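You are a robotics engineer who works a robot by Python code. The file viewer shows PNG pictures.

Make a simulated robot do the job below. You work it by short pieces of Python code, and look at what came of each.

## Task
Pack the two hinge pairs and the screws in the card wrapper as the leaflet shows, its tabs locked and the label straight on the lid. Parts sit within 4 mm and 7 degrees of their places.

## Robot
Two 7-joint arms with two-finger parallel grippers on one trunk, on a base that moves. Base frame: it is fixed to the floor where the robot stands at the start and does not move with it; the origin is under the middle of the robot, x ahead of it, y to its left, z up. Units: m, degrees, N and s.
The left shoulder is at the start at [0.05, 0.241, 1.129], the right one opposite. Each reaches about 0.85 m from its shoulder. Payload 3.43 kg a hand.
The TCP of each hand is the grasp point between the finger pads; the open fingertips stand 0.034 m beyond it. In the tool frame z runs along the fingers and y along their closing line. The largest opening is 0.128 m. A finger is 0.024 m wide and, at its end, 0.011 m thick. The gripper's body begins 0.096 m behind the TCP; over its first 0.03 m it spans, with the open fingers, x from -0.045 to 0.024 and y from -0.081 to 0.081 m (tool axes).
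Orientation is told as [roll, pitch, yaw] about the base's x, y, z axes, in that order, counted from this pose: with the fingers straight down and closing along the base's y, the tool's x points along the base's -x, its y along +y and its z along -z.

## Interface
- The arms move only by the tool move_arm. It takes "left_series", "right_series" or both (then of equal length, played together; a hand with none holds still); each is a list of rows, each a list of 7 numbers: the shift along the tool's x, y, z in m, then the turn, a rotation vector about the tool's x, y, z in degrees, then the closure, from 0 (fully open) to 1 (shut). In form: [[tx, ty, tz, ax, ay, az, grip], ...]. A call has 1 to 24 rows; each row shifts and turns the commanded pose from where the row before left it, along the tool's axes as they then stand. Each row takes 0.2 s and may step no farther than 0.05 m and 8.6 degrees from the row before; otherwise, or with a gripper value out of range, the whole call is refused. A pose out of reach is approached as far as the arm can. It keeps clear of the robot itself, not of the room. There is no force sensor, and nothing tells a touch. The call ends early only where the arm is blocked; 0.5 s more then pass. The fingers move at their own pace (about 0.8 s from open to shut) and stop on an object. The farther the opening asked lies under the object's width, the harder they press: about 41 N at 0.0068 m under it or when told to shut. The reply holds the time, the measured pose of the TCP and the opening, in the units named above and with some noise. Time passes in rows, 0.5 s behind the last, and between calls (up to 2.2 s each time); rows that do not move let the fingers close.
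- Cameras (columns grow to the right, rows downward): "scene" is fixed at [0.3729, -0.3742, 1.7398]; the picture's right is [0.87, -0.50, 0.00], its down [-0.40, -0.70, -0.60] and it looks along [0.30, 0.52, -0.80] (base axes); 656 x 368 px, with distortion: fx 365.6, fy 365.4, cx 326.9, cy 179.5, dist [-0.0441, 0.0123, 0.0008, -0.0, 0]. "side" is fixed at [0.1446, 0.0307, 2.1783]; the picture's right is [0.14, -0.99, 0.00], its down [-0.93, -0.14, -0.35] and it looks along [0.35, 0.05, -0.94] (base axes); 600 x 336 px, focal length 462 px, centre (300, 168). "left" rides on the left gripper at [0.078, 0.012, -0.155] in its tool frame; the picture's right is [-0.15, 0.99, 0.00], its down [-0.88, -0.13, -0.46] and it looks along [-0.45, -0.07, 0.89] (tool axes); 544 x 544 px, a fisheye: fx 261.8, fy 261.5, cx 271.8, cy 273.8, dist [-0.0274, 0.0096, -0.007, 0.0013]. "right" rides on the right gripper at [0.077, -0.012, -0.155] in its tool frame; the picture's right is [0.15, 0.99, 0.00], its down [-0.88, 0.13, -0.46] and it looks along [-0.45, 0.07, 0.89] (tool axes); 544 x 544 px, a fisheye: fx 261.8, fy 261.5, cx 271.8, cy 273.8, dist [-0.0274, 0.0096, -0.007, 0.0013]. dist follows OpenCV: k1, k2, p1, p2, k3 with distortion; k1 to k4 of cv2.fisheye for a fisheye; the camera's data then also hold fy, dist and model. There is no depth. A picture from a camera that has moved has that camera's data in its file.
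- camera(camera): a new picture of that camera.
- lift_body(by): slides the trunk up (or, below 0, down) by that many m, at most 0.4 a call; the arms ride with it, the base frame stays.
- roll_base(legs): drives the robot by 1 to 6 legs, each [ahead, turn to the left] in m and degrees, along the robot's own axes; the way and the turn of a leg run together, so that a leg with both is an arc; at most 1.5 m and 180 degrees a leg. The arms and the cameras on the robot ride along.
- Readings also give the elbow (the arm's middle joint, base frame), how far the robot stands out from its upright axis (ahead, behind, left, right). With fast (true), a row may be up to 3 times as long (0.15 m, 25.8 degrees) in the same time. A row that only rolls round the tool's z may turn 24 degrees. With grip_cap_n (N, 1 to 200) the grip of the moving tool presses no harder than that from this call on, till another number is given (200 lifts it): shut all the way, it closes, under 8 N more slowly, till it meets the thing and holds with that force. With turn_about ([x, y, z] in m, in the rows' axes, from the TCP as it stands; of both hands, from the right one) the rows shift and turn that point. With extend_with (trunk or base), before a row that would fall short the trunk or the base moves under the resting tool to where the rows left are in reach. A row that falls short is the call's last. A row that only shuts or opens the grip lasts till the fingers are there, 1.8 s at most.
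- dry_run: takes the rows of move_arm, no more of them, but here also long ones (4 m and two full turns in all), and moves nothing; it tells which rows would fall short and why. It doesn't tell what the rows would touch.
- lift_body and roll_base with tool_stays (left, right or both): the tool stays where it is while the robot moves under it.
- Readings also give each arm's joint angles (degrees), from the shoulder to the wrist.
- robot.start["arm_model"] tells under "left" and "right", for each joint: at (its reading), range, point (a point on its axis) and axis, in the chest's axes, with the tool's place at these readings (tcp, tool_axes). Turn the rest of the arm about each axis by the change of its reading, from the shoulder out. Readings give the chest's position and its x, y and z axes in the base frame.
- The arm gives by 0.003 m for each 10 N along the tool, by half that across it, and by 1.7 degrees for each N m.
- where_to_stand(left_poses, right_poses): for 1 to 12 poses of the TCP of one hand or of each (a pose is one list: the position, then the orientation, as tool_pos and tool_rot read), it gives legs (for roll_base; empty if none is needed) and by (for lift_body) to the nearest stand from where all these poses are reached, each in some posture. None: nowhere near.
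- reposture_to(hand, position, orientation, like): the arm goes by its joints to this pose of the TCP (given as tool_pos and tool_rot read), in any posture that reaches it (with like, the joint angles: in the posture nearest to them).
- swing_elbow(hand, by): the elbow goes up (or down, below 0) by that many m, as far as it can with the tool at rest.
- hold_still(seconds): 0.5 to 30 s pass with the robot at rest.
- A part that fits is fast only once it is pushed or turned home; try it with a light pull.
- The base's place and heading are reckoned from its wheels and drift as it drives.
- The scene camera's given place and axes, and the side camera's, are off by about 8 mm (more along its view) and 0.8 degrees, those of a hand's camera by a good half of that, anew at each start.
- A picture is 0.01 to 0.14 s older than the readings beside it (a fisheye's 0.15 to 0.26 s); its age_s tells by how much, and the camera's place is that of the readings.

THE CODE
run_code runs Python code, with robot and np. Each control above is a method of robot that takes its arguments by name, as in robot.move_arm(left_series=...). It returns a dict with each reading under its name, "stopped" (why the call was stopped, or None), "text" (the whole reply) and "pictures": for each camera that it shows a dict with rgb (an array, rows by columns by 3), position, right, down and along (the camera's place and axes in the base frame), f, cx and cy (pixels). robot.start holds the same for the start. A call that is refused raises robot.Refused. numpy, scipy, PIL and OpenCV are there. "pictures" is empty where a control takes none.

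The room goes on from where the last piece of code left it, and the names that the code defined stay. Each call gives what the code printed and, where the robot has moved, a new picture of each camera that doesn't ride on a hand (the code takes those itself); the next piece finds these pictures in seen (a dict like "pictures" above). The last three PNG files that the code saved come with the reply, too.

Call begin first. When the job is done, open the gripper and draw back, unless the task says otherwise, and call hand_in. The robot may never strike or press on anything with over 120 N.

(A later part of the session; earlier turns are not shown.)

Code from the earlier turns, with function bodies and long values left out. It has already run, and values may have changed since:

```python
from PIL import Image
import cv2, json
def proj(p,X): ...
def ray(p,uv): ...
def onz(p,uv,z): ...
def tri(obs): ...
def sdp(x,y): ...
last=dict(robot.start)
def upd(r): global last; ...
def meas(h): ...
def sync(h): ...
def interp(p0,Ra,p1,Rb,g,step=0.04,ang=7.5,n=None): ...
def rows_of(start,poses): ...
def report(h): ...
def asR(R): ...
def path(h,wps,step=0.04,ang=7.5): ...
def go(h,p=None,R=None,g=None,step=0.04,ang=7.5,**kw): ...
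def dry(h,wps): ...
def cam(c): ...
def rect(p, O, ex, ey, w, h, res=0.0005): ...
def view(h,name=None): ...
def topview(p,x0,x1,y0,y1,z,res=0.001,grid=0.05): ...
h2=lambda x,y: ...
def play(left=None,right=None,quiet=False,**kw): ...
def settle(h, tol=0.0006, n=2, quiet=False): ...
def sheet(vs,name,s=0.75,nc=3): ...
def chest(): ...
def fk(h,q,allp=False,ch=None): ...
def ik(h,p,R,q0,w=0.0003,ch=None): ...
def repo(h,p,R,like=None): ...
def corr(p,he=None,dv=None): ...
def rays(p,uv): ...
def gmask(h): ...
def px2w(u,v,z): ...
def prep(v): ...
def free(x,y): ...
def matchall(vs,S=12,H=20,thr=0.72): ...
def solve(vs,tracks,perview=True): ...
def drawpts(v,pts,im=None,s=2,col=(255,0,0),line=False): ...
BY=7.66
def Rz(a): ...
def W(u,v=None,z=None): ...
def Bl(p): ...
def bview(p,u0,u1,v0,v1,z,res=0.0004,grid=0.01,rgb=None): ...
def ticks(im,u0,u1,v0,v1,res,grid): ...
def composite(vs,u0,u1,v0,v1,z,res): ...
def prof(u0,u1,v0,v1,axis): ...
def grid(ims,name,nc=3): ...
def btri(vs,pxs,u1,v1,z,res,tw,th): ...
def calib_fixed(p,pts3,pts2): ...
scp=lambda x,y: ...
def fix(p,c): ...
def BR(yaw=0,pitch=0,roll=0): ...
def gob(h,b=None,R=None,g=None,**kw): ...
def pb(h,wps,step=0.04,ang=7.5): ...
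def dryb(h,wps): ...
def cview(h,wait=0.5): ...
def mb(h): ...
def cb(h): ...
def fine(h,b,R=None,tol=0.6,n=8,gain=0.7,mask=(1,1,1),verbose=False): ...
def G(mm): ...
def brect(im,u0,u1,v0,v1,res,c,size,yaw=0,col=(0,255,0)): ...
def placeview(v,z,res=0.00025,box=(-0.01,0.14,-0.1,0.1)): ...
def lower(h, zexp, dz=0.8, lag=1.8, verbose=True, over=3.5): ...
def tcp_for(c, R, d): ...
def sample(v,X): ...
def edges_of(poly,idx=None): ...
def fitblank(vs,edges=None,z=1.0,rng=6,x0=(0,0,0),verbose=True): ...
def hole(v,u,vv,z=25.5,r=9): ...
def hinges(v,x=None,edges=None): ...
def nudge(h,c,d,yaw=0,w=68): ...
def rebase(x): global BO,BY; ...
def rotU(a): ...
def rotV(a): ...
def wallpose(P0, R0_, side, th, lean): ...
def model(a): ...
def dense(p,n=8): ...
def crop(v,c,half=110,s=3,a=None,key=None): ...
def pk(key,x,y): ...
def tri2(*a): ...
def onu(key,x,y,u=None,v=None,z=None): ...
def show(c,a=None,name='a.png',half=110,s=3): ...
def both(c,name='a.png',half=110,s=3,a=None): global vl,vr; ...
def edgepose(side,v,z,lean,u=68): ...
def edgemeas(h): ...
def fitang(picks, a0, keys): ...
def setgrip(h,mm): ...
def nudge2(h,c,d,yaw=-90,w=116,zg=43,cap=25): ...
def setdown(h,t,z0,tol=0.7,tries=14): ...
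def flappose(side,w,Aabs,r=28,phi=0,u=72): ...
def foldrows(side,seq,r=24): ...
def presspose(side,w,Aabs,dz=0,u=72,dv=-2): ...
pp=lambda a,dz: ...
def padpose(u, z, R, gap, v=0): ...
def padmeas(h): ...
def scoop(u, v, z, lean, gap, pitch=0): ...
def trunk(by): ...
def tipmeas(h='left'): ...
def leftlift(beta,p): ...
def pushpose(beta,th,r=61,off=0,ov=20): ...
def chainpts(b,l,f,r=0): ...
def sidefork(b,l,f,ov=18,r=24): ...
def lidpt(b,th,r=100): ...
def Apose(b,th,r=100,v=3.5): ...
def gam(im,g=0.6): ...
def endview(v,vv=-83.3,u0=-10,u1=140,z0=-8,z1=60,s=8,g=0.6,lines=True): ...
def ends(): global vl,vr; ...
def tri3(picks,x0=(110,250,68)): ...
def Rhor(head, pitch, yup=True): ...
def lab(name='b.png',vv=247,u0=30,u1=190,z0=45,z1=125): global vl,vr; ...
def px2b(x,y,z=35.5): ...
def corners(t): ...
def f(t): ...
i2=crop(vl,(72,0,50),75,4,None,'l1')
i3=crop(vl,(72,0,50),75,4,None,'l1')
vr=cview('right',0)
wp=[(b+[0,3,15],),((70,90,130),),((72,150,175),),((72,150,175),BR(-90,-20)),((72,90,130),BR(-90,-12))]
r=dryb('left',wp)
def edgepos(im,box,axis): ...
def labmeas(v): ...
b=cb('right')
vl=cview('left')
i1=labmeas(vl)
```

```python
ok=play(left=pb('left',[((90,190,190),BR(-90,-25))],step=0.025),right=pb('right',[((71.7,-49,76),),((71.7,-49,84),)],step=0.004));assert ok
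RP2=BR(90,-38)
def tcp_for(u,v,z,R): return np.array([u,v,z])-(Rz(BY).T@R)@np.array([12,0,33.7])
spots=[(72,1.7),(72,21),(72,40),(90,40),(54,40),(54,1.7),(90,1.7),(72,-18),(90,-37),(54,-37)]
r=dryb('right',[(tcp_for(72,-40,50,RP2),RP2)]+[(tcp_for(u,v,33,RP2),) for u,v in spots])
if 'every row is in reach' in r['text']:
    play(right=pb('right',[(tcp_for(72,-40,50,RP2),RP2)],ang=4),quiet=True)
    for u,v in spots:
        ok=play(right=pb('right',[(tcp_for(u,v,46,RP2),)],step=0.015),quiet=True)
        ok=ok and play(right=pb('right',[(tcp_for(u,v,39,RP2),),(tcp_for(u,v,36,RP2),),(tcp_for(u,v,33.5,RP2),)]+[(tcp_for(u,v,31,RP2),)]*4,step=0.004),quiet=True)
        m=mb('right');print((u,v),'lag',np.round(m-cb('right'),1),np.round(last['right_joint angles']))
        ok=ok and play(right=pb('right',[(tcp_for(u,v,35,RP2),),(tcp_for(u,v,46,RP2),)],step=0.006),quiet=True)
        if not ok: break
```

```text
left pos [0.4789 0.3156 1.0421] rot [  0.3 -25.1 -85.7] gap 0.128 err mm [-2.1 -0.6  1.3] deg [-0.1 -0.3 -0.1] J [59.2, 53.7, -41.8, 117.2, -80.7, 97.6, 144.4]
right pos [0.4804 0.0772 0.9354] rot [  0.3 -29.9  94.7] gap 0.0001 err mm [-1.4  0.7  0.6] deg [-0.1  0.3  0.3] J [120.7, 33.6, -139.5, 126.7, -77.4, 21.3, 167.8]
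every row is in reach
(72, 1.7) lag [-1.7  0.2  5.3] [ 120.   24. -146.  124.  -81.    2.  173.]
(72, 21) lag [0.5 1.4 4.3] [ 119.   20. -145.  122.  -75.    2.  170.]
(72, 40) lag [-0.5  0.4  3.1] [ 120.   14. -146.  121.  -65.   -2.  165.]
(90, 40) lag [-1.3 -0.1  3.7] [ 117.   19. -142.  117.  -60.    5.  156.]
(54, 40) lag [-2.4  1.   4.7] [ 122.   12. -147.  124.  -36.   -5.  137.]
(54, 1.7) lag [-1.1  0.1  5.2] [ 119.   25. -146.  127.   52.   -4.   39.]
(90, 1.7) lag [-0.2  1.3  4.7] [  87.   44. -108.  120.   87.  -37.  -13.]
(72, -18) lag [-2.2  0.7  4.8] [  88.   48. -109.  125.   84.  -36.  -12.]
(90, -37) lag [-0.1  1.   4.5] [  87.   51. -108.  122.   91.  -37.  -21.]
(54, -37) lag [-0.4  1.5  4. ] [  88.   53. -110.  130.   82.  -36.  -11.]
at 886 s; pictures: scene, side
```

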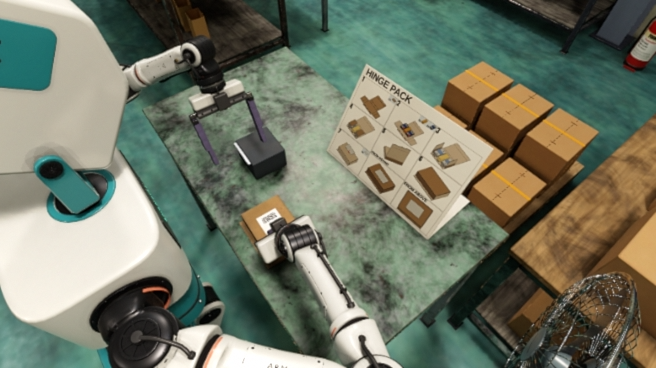

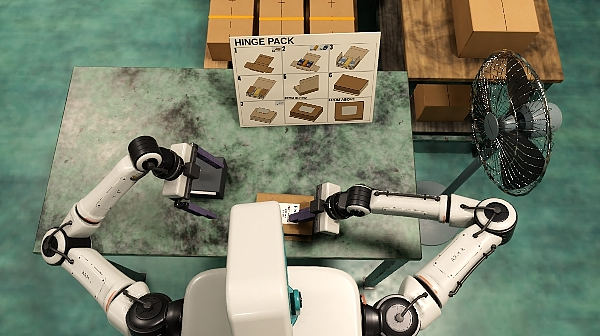

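```python
play(right=pb('right',[(tcp_for(72,-25,50,RP2),)]),left=pb('left',[((72,90,130),BR(-90,-14))],step=0.025),quiet=True)
vl=cview('left');i0=labmeas(vl)
play(right=pb('right',[(tcp_for(72,-25,39,RP2),),(tcp_for(72,-25,35,RP2),),(tcp_for(72,-25,32,RP2),)],step=0.004),quiet=True);print(np.round(mb('right'),1),np.round(cb('right'),1))
for dv in(-2,-4):
    play(right=pb('right',[(tcp_for(72,-25+dv,32,RP2),)],step=0.001),quiet=True);print(np.round(mb('right'),1),np.round(cb('right'),1))
    vl=cview('left');i1=labmeas(vl)
play(right=pb('right',[(tcp_for(72,-27,36,RP2),),(tcp_for(72,-27,50,RP2),),(tcp_for(72,-110,80,RP2),)],step=0.012),quiet=True)
vl=cview('left');i1=labmeas(vl)
Image.fromarray(i1).save('a.png')
```

```text
label L,R / lid L,R  v: [ 48.39 -43.18  84.7  -82.92] offset 1.72
[ 72.4 -33.8  68.5] [ 72.  -36.3  65.9]
[ 72.4 -34.2  68.5] [ 72.  -38.3  65.9]
label L,R / lid L,R  v: [ 47.79 -43.53  84.4  -83.46] offset 1.66
[ 71.4 -36.2  70. ] [ 72.  -40.3  65.9]
label L,R / lid L,R  v: [ 47.82 -43.42  84.44 -83.33] offset 1.64
label L,R / lid L,R  v: [ 48.18 -44.27  84.53 -83.1 ] offset 1.24
at 895 s; pictures: scene, side, a.png
```

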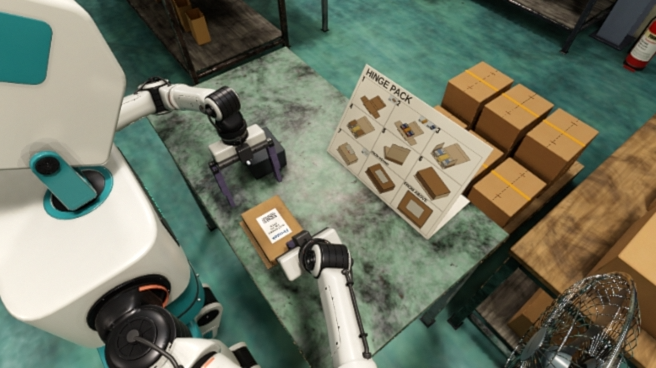

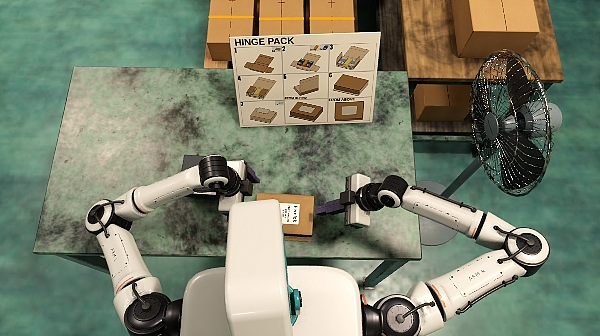

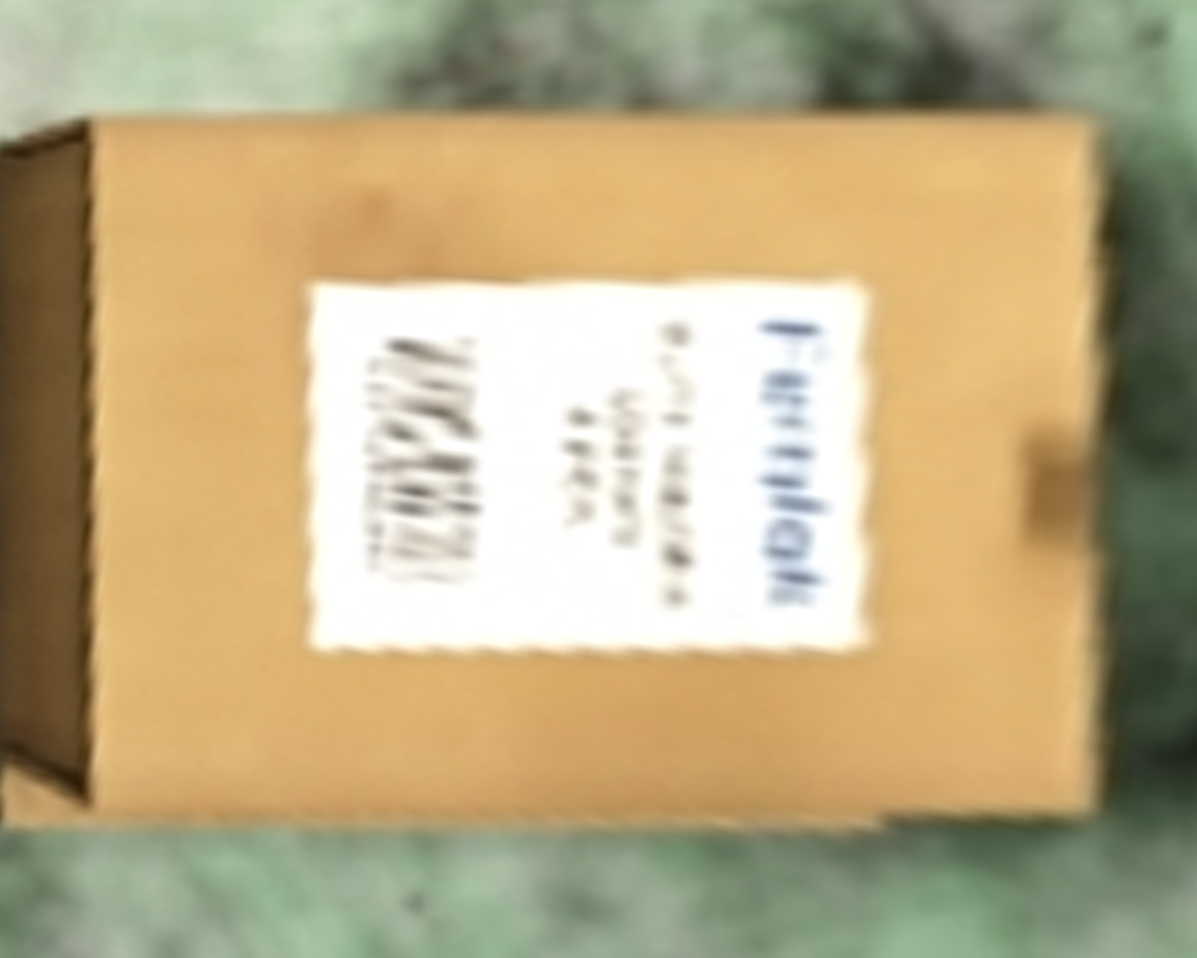

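```python
setgrip('right',128)
wr=[((40,-150,110),),((10,-130,100),BR(80,-50))]
wl=[((50,130,135),),((10,120,115),BR(-80,-40))]
r1=dryb('right',wr);r2=dryb('left',wl)
if 'every row is in reach' in r1['text']: play(right=pb('right',wr,step=0.025))
if 'every row is in reach' in r2['text']: play(left=pb('left',wl,step=0.025))
vr=cview('right');vl=cview('left',0)
grid([gam(crop(vr,(50,-20,20),75,8),0.8)[::-1,::-1],gam(crop(vl,(50,20,20),75,8),0.8)[::-1,::-1]],'a.png',2)
grid([endview(vr,-83),endview(vl,84)],'b.png',1)
```

```text
every row is in reach
every row is in reach
right pos [ 0.4282 -0.0074  0.9491] rot [ -0.1 -50.   84.4] gap 0.1279 err mm [ 1.5  1.8 -1.7] deg [-0.  -0.1 -0.2] J [82.6, 86.2, -111.8, 143.8, 90.0, -26.6, -31.3]
left pos [0.4059 0.2398 0.9669] rot [  0.4 -39.9 -75.8] gap 0.128 err mm [-0.9 -0.2  1.1] deg [ 0.2 -0.3 -0.1] J [33.0, 66.0, -42.0, 139.4, -92.5, 63.8, 155.4]
at 900 s; pictures: scene, side, b.png
```

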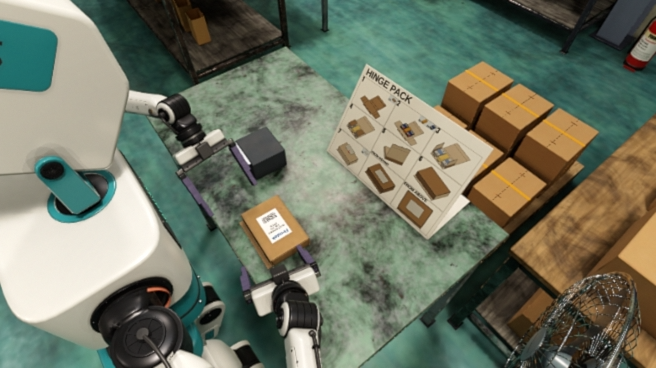

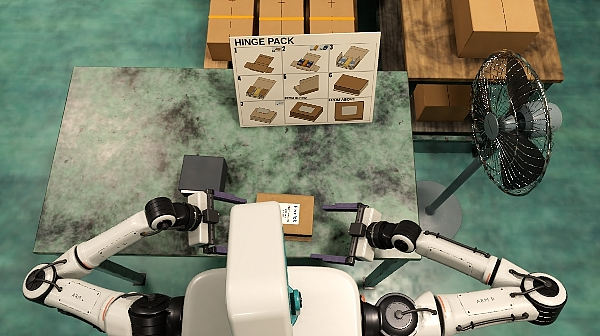

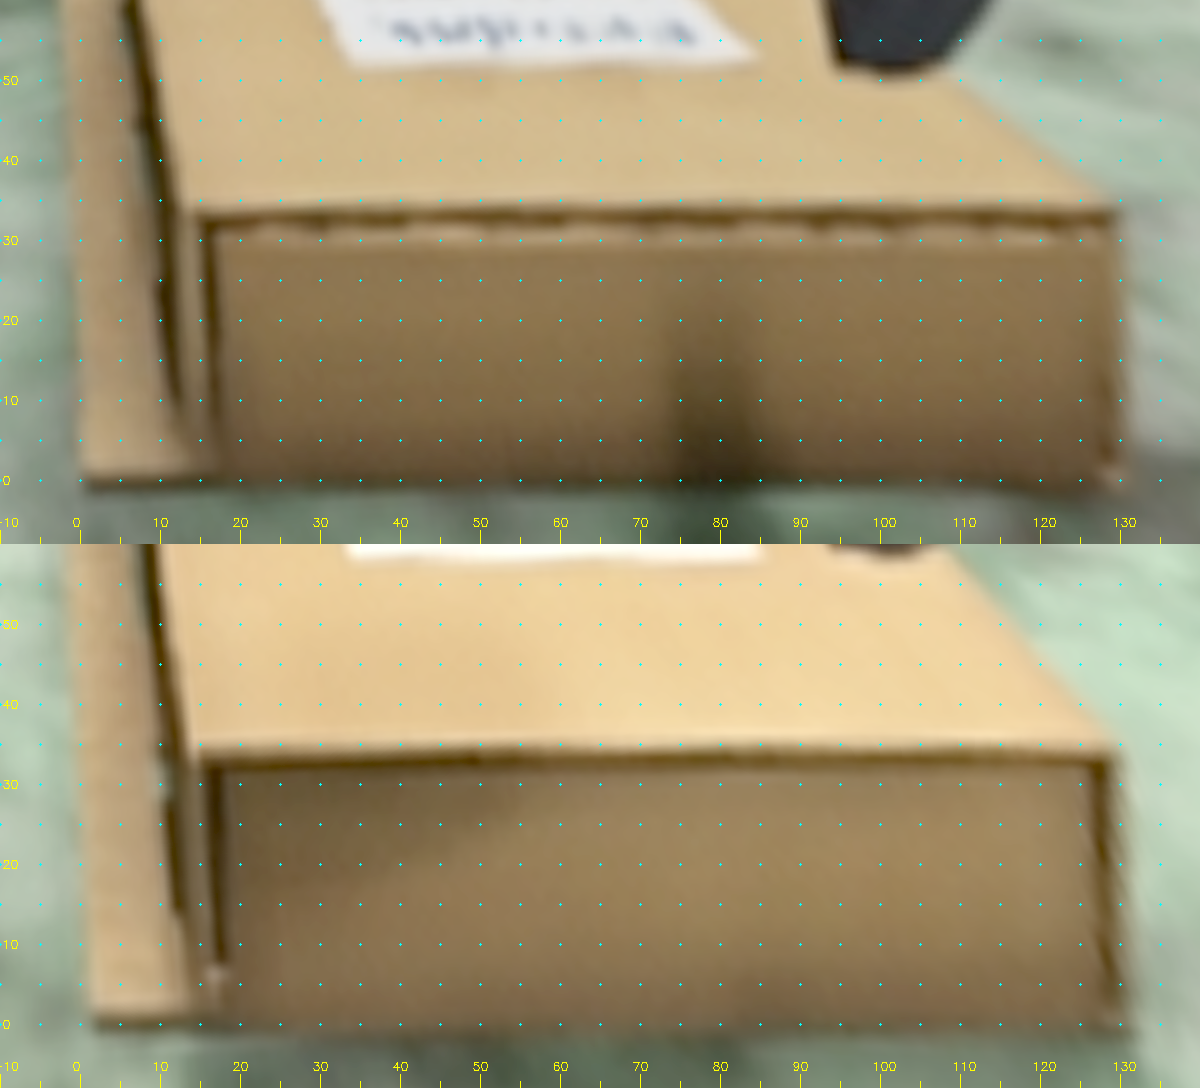

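```python
wr=[((50,-150,110),BR(90,-45)),((110,-230,200),)]
wl=[((50,130,140),BR(-90,-35)),((110,210,230),)]
r1=dryb('right',wr);r2=dryb('left',wl)
if 'every row is in reach' in r1['text']: play(right=pb('right',wr,step=0.025))
if 'every row is in reach' in r2['text']: play(left=pb('left',wl,step=0.025))
upd(robot.hold_still(seconds=5))
vr=cview('right');vl=cview('left',0)
grid([crop(vr,(72,0,20),75,4)[::-1,::-1].copy(),crop(vl,(72,0,20),75,4)[::-1,::-1].copy()],'a.png',2)
s0=robot.start['pictures']['scene']['rgb'];s1=cam('scene')['rgb']
grid([cv2.resize(s0,None,fx=1.6,fy=1.6),cv2.resize(s1,None,fx=1.6,fy=1.6)],'b.png',1)
```

```text
every row is in reach
every row is in reach
right pos [ 0.5348 -0.0978  1.051 ] rot [  0.2 -44.7  94.6] gap 0.1279 err mm [0.5 3.1 0.2] deg [-0.3  0.1  0.2] J [95.5, 84.0, -93.4, 116.0, 129.6, -66.8, -61.3]
left pos [0.4962 0.3391 1.081 ] rot [  0.2 -35.  -85.5] gap 0.128 err mm [-3.2  1.4  0.2] deg [ 0.  -0.2  0.1] J [59.7, 56.5, -37.2, 108.7, -71.4, 96.1, 136.4]
at 910 s; pictures: scene, side, a.png, b.png
```

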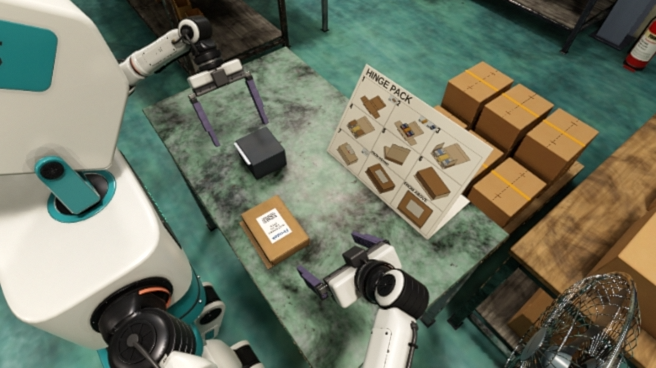

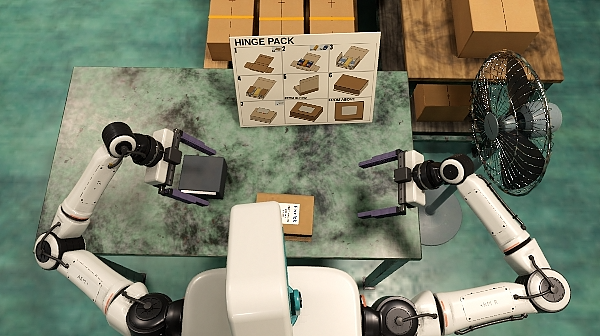

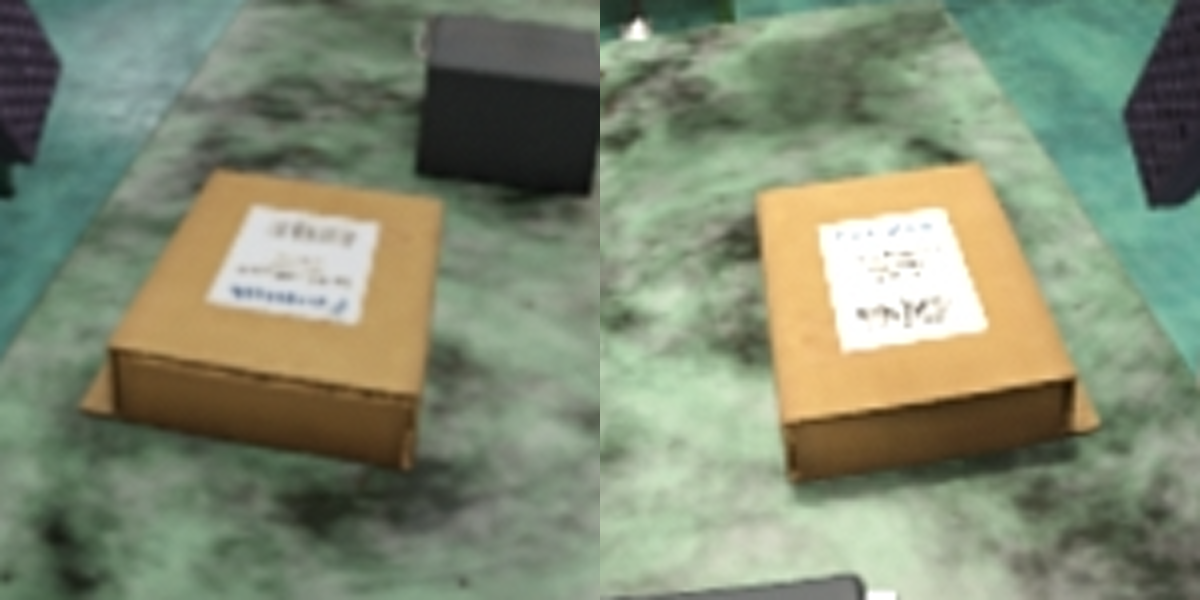

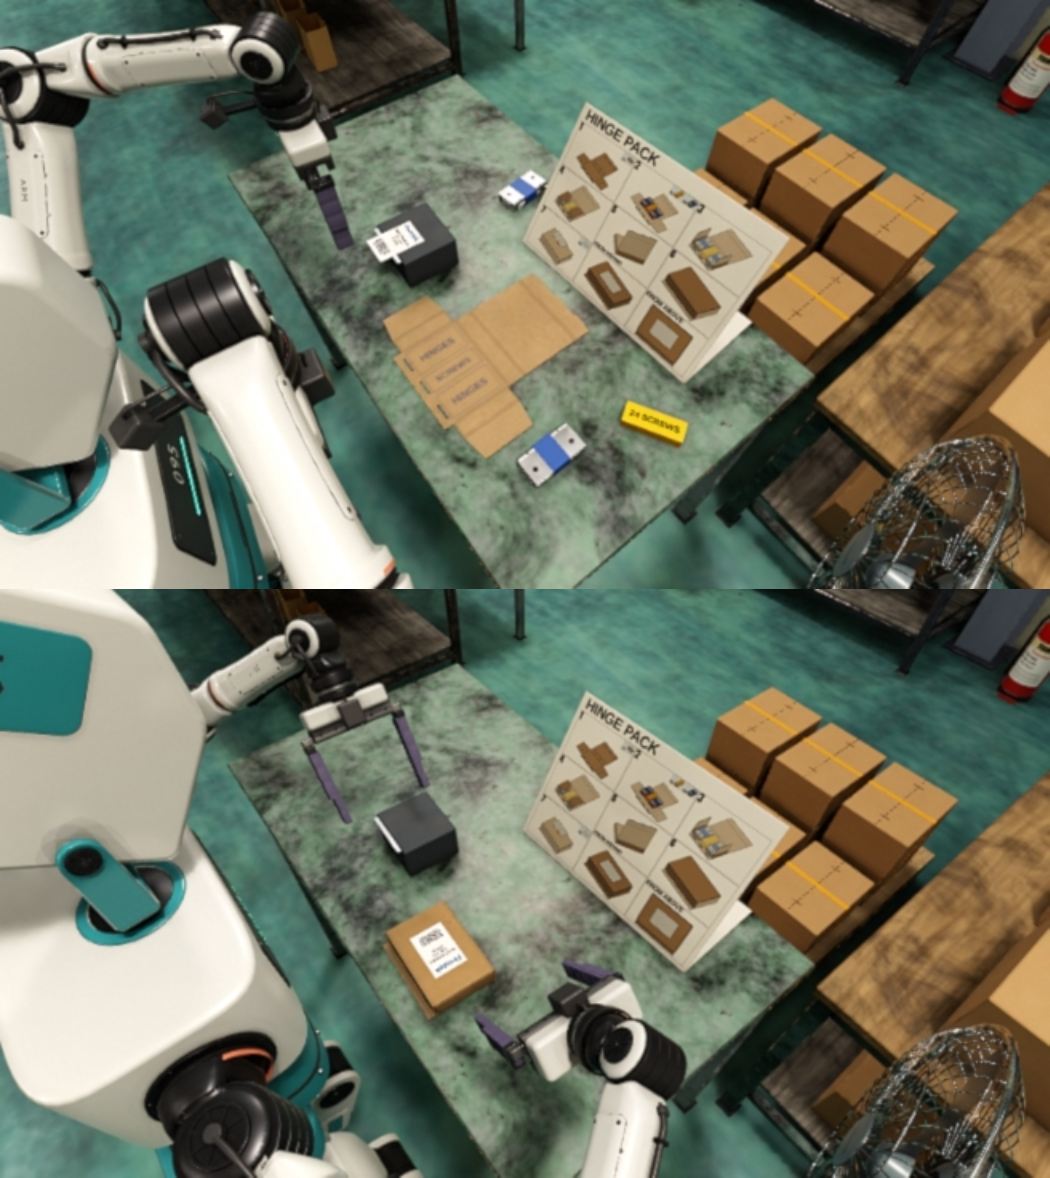

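Request:
hand_in()

```text
Handed in.
```

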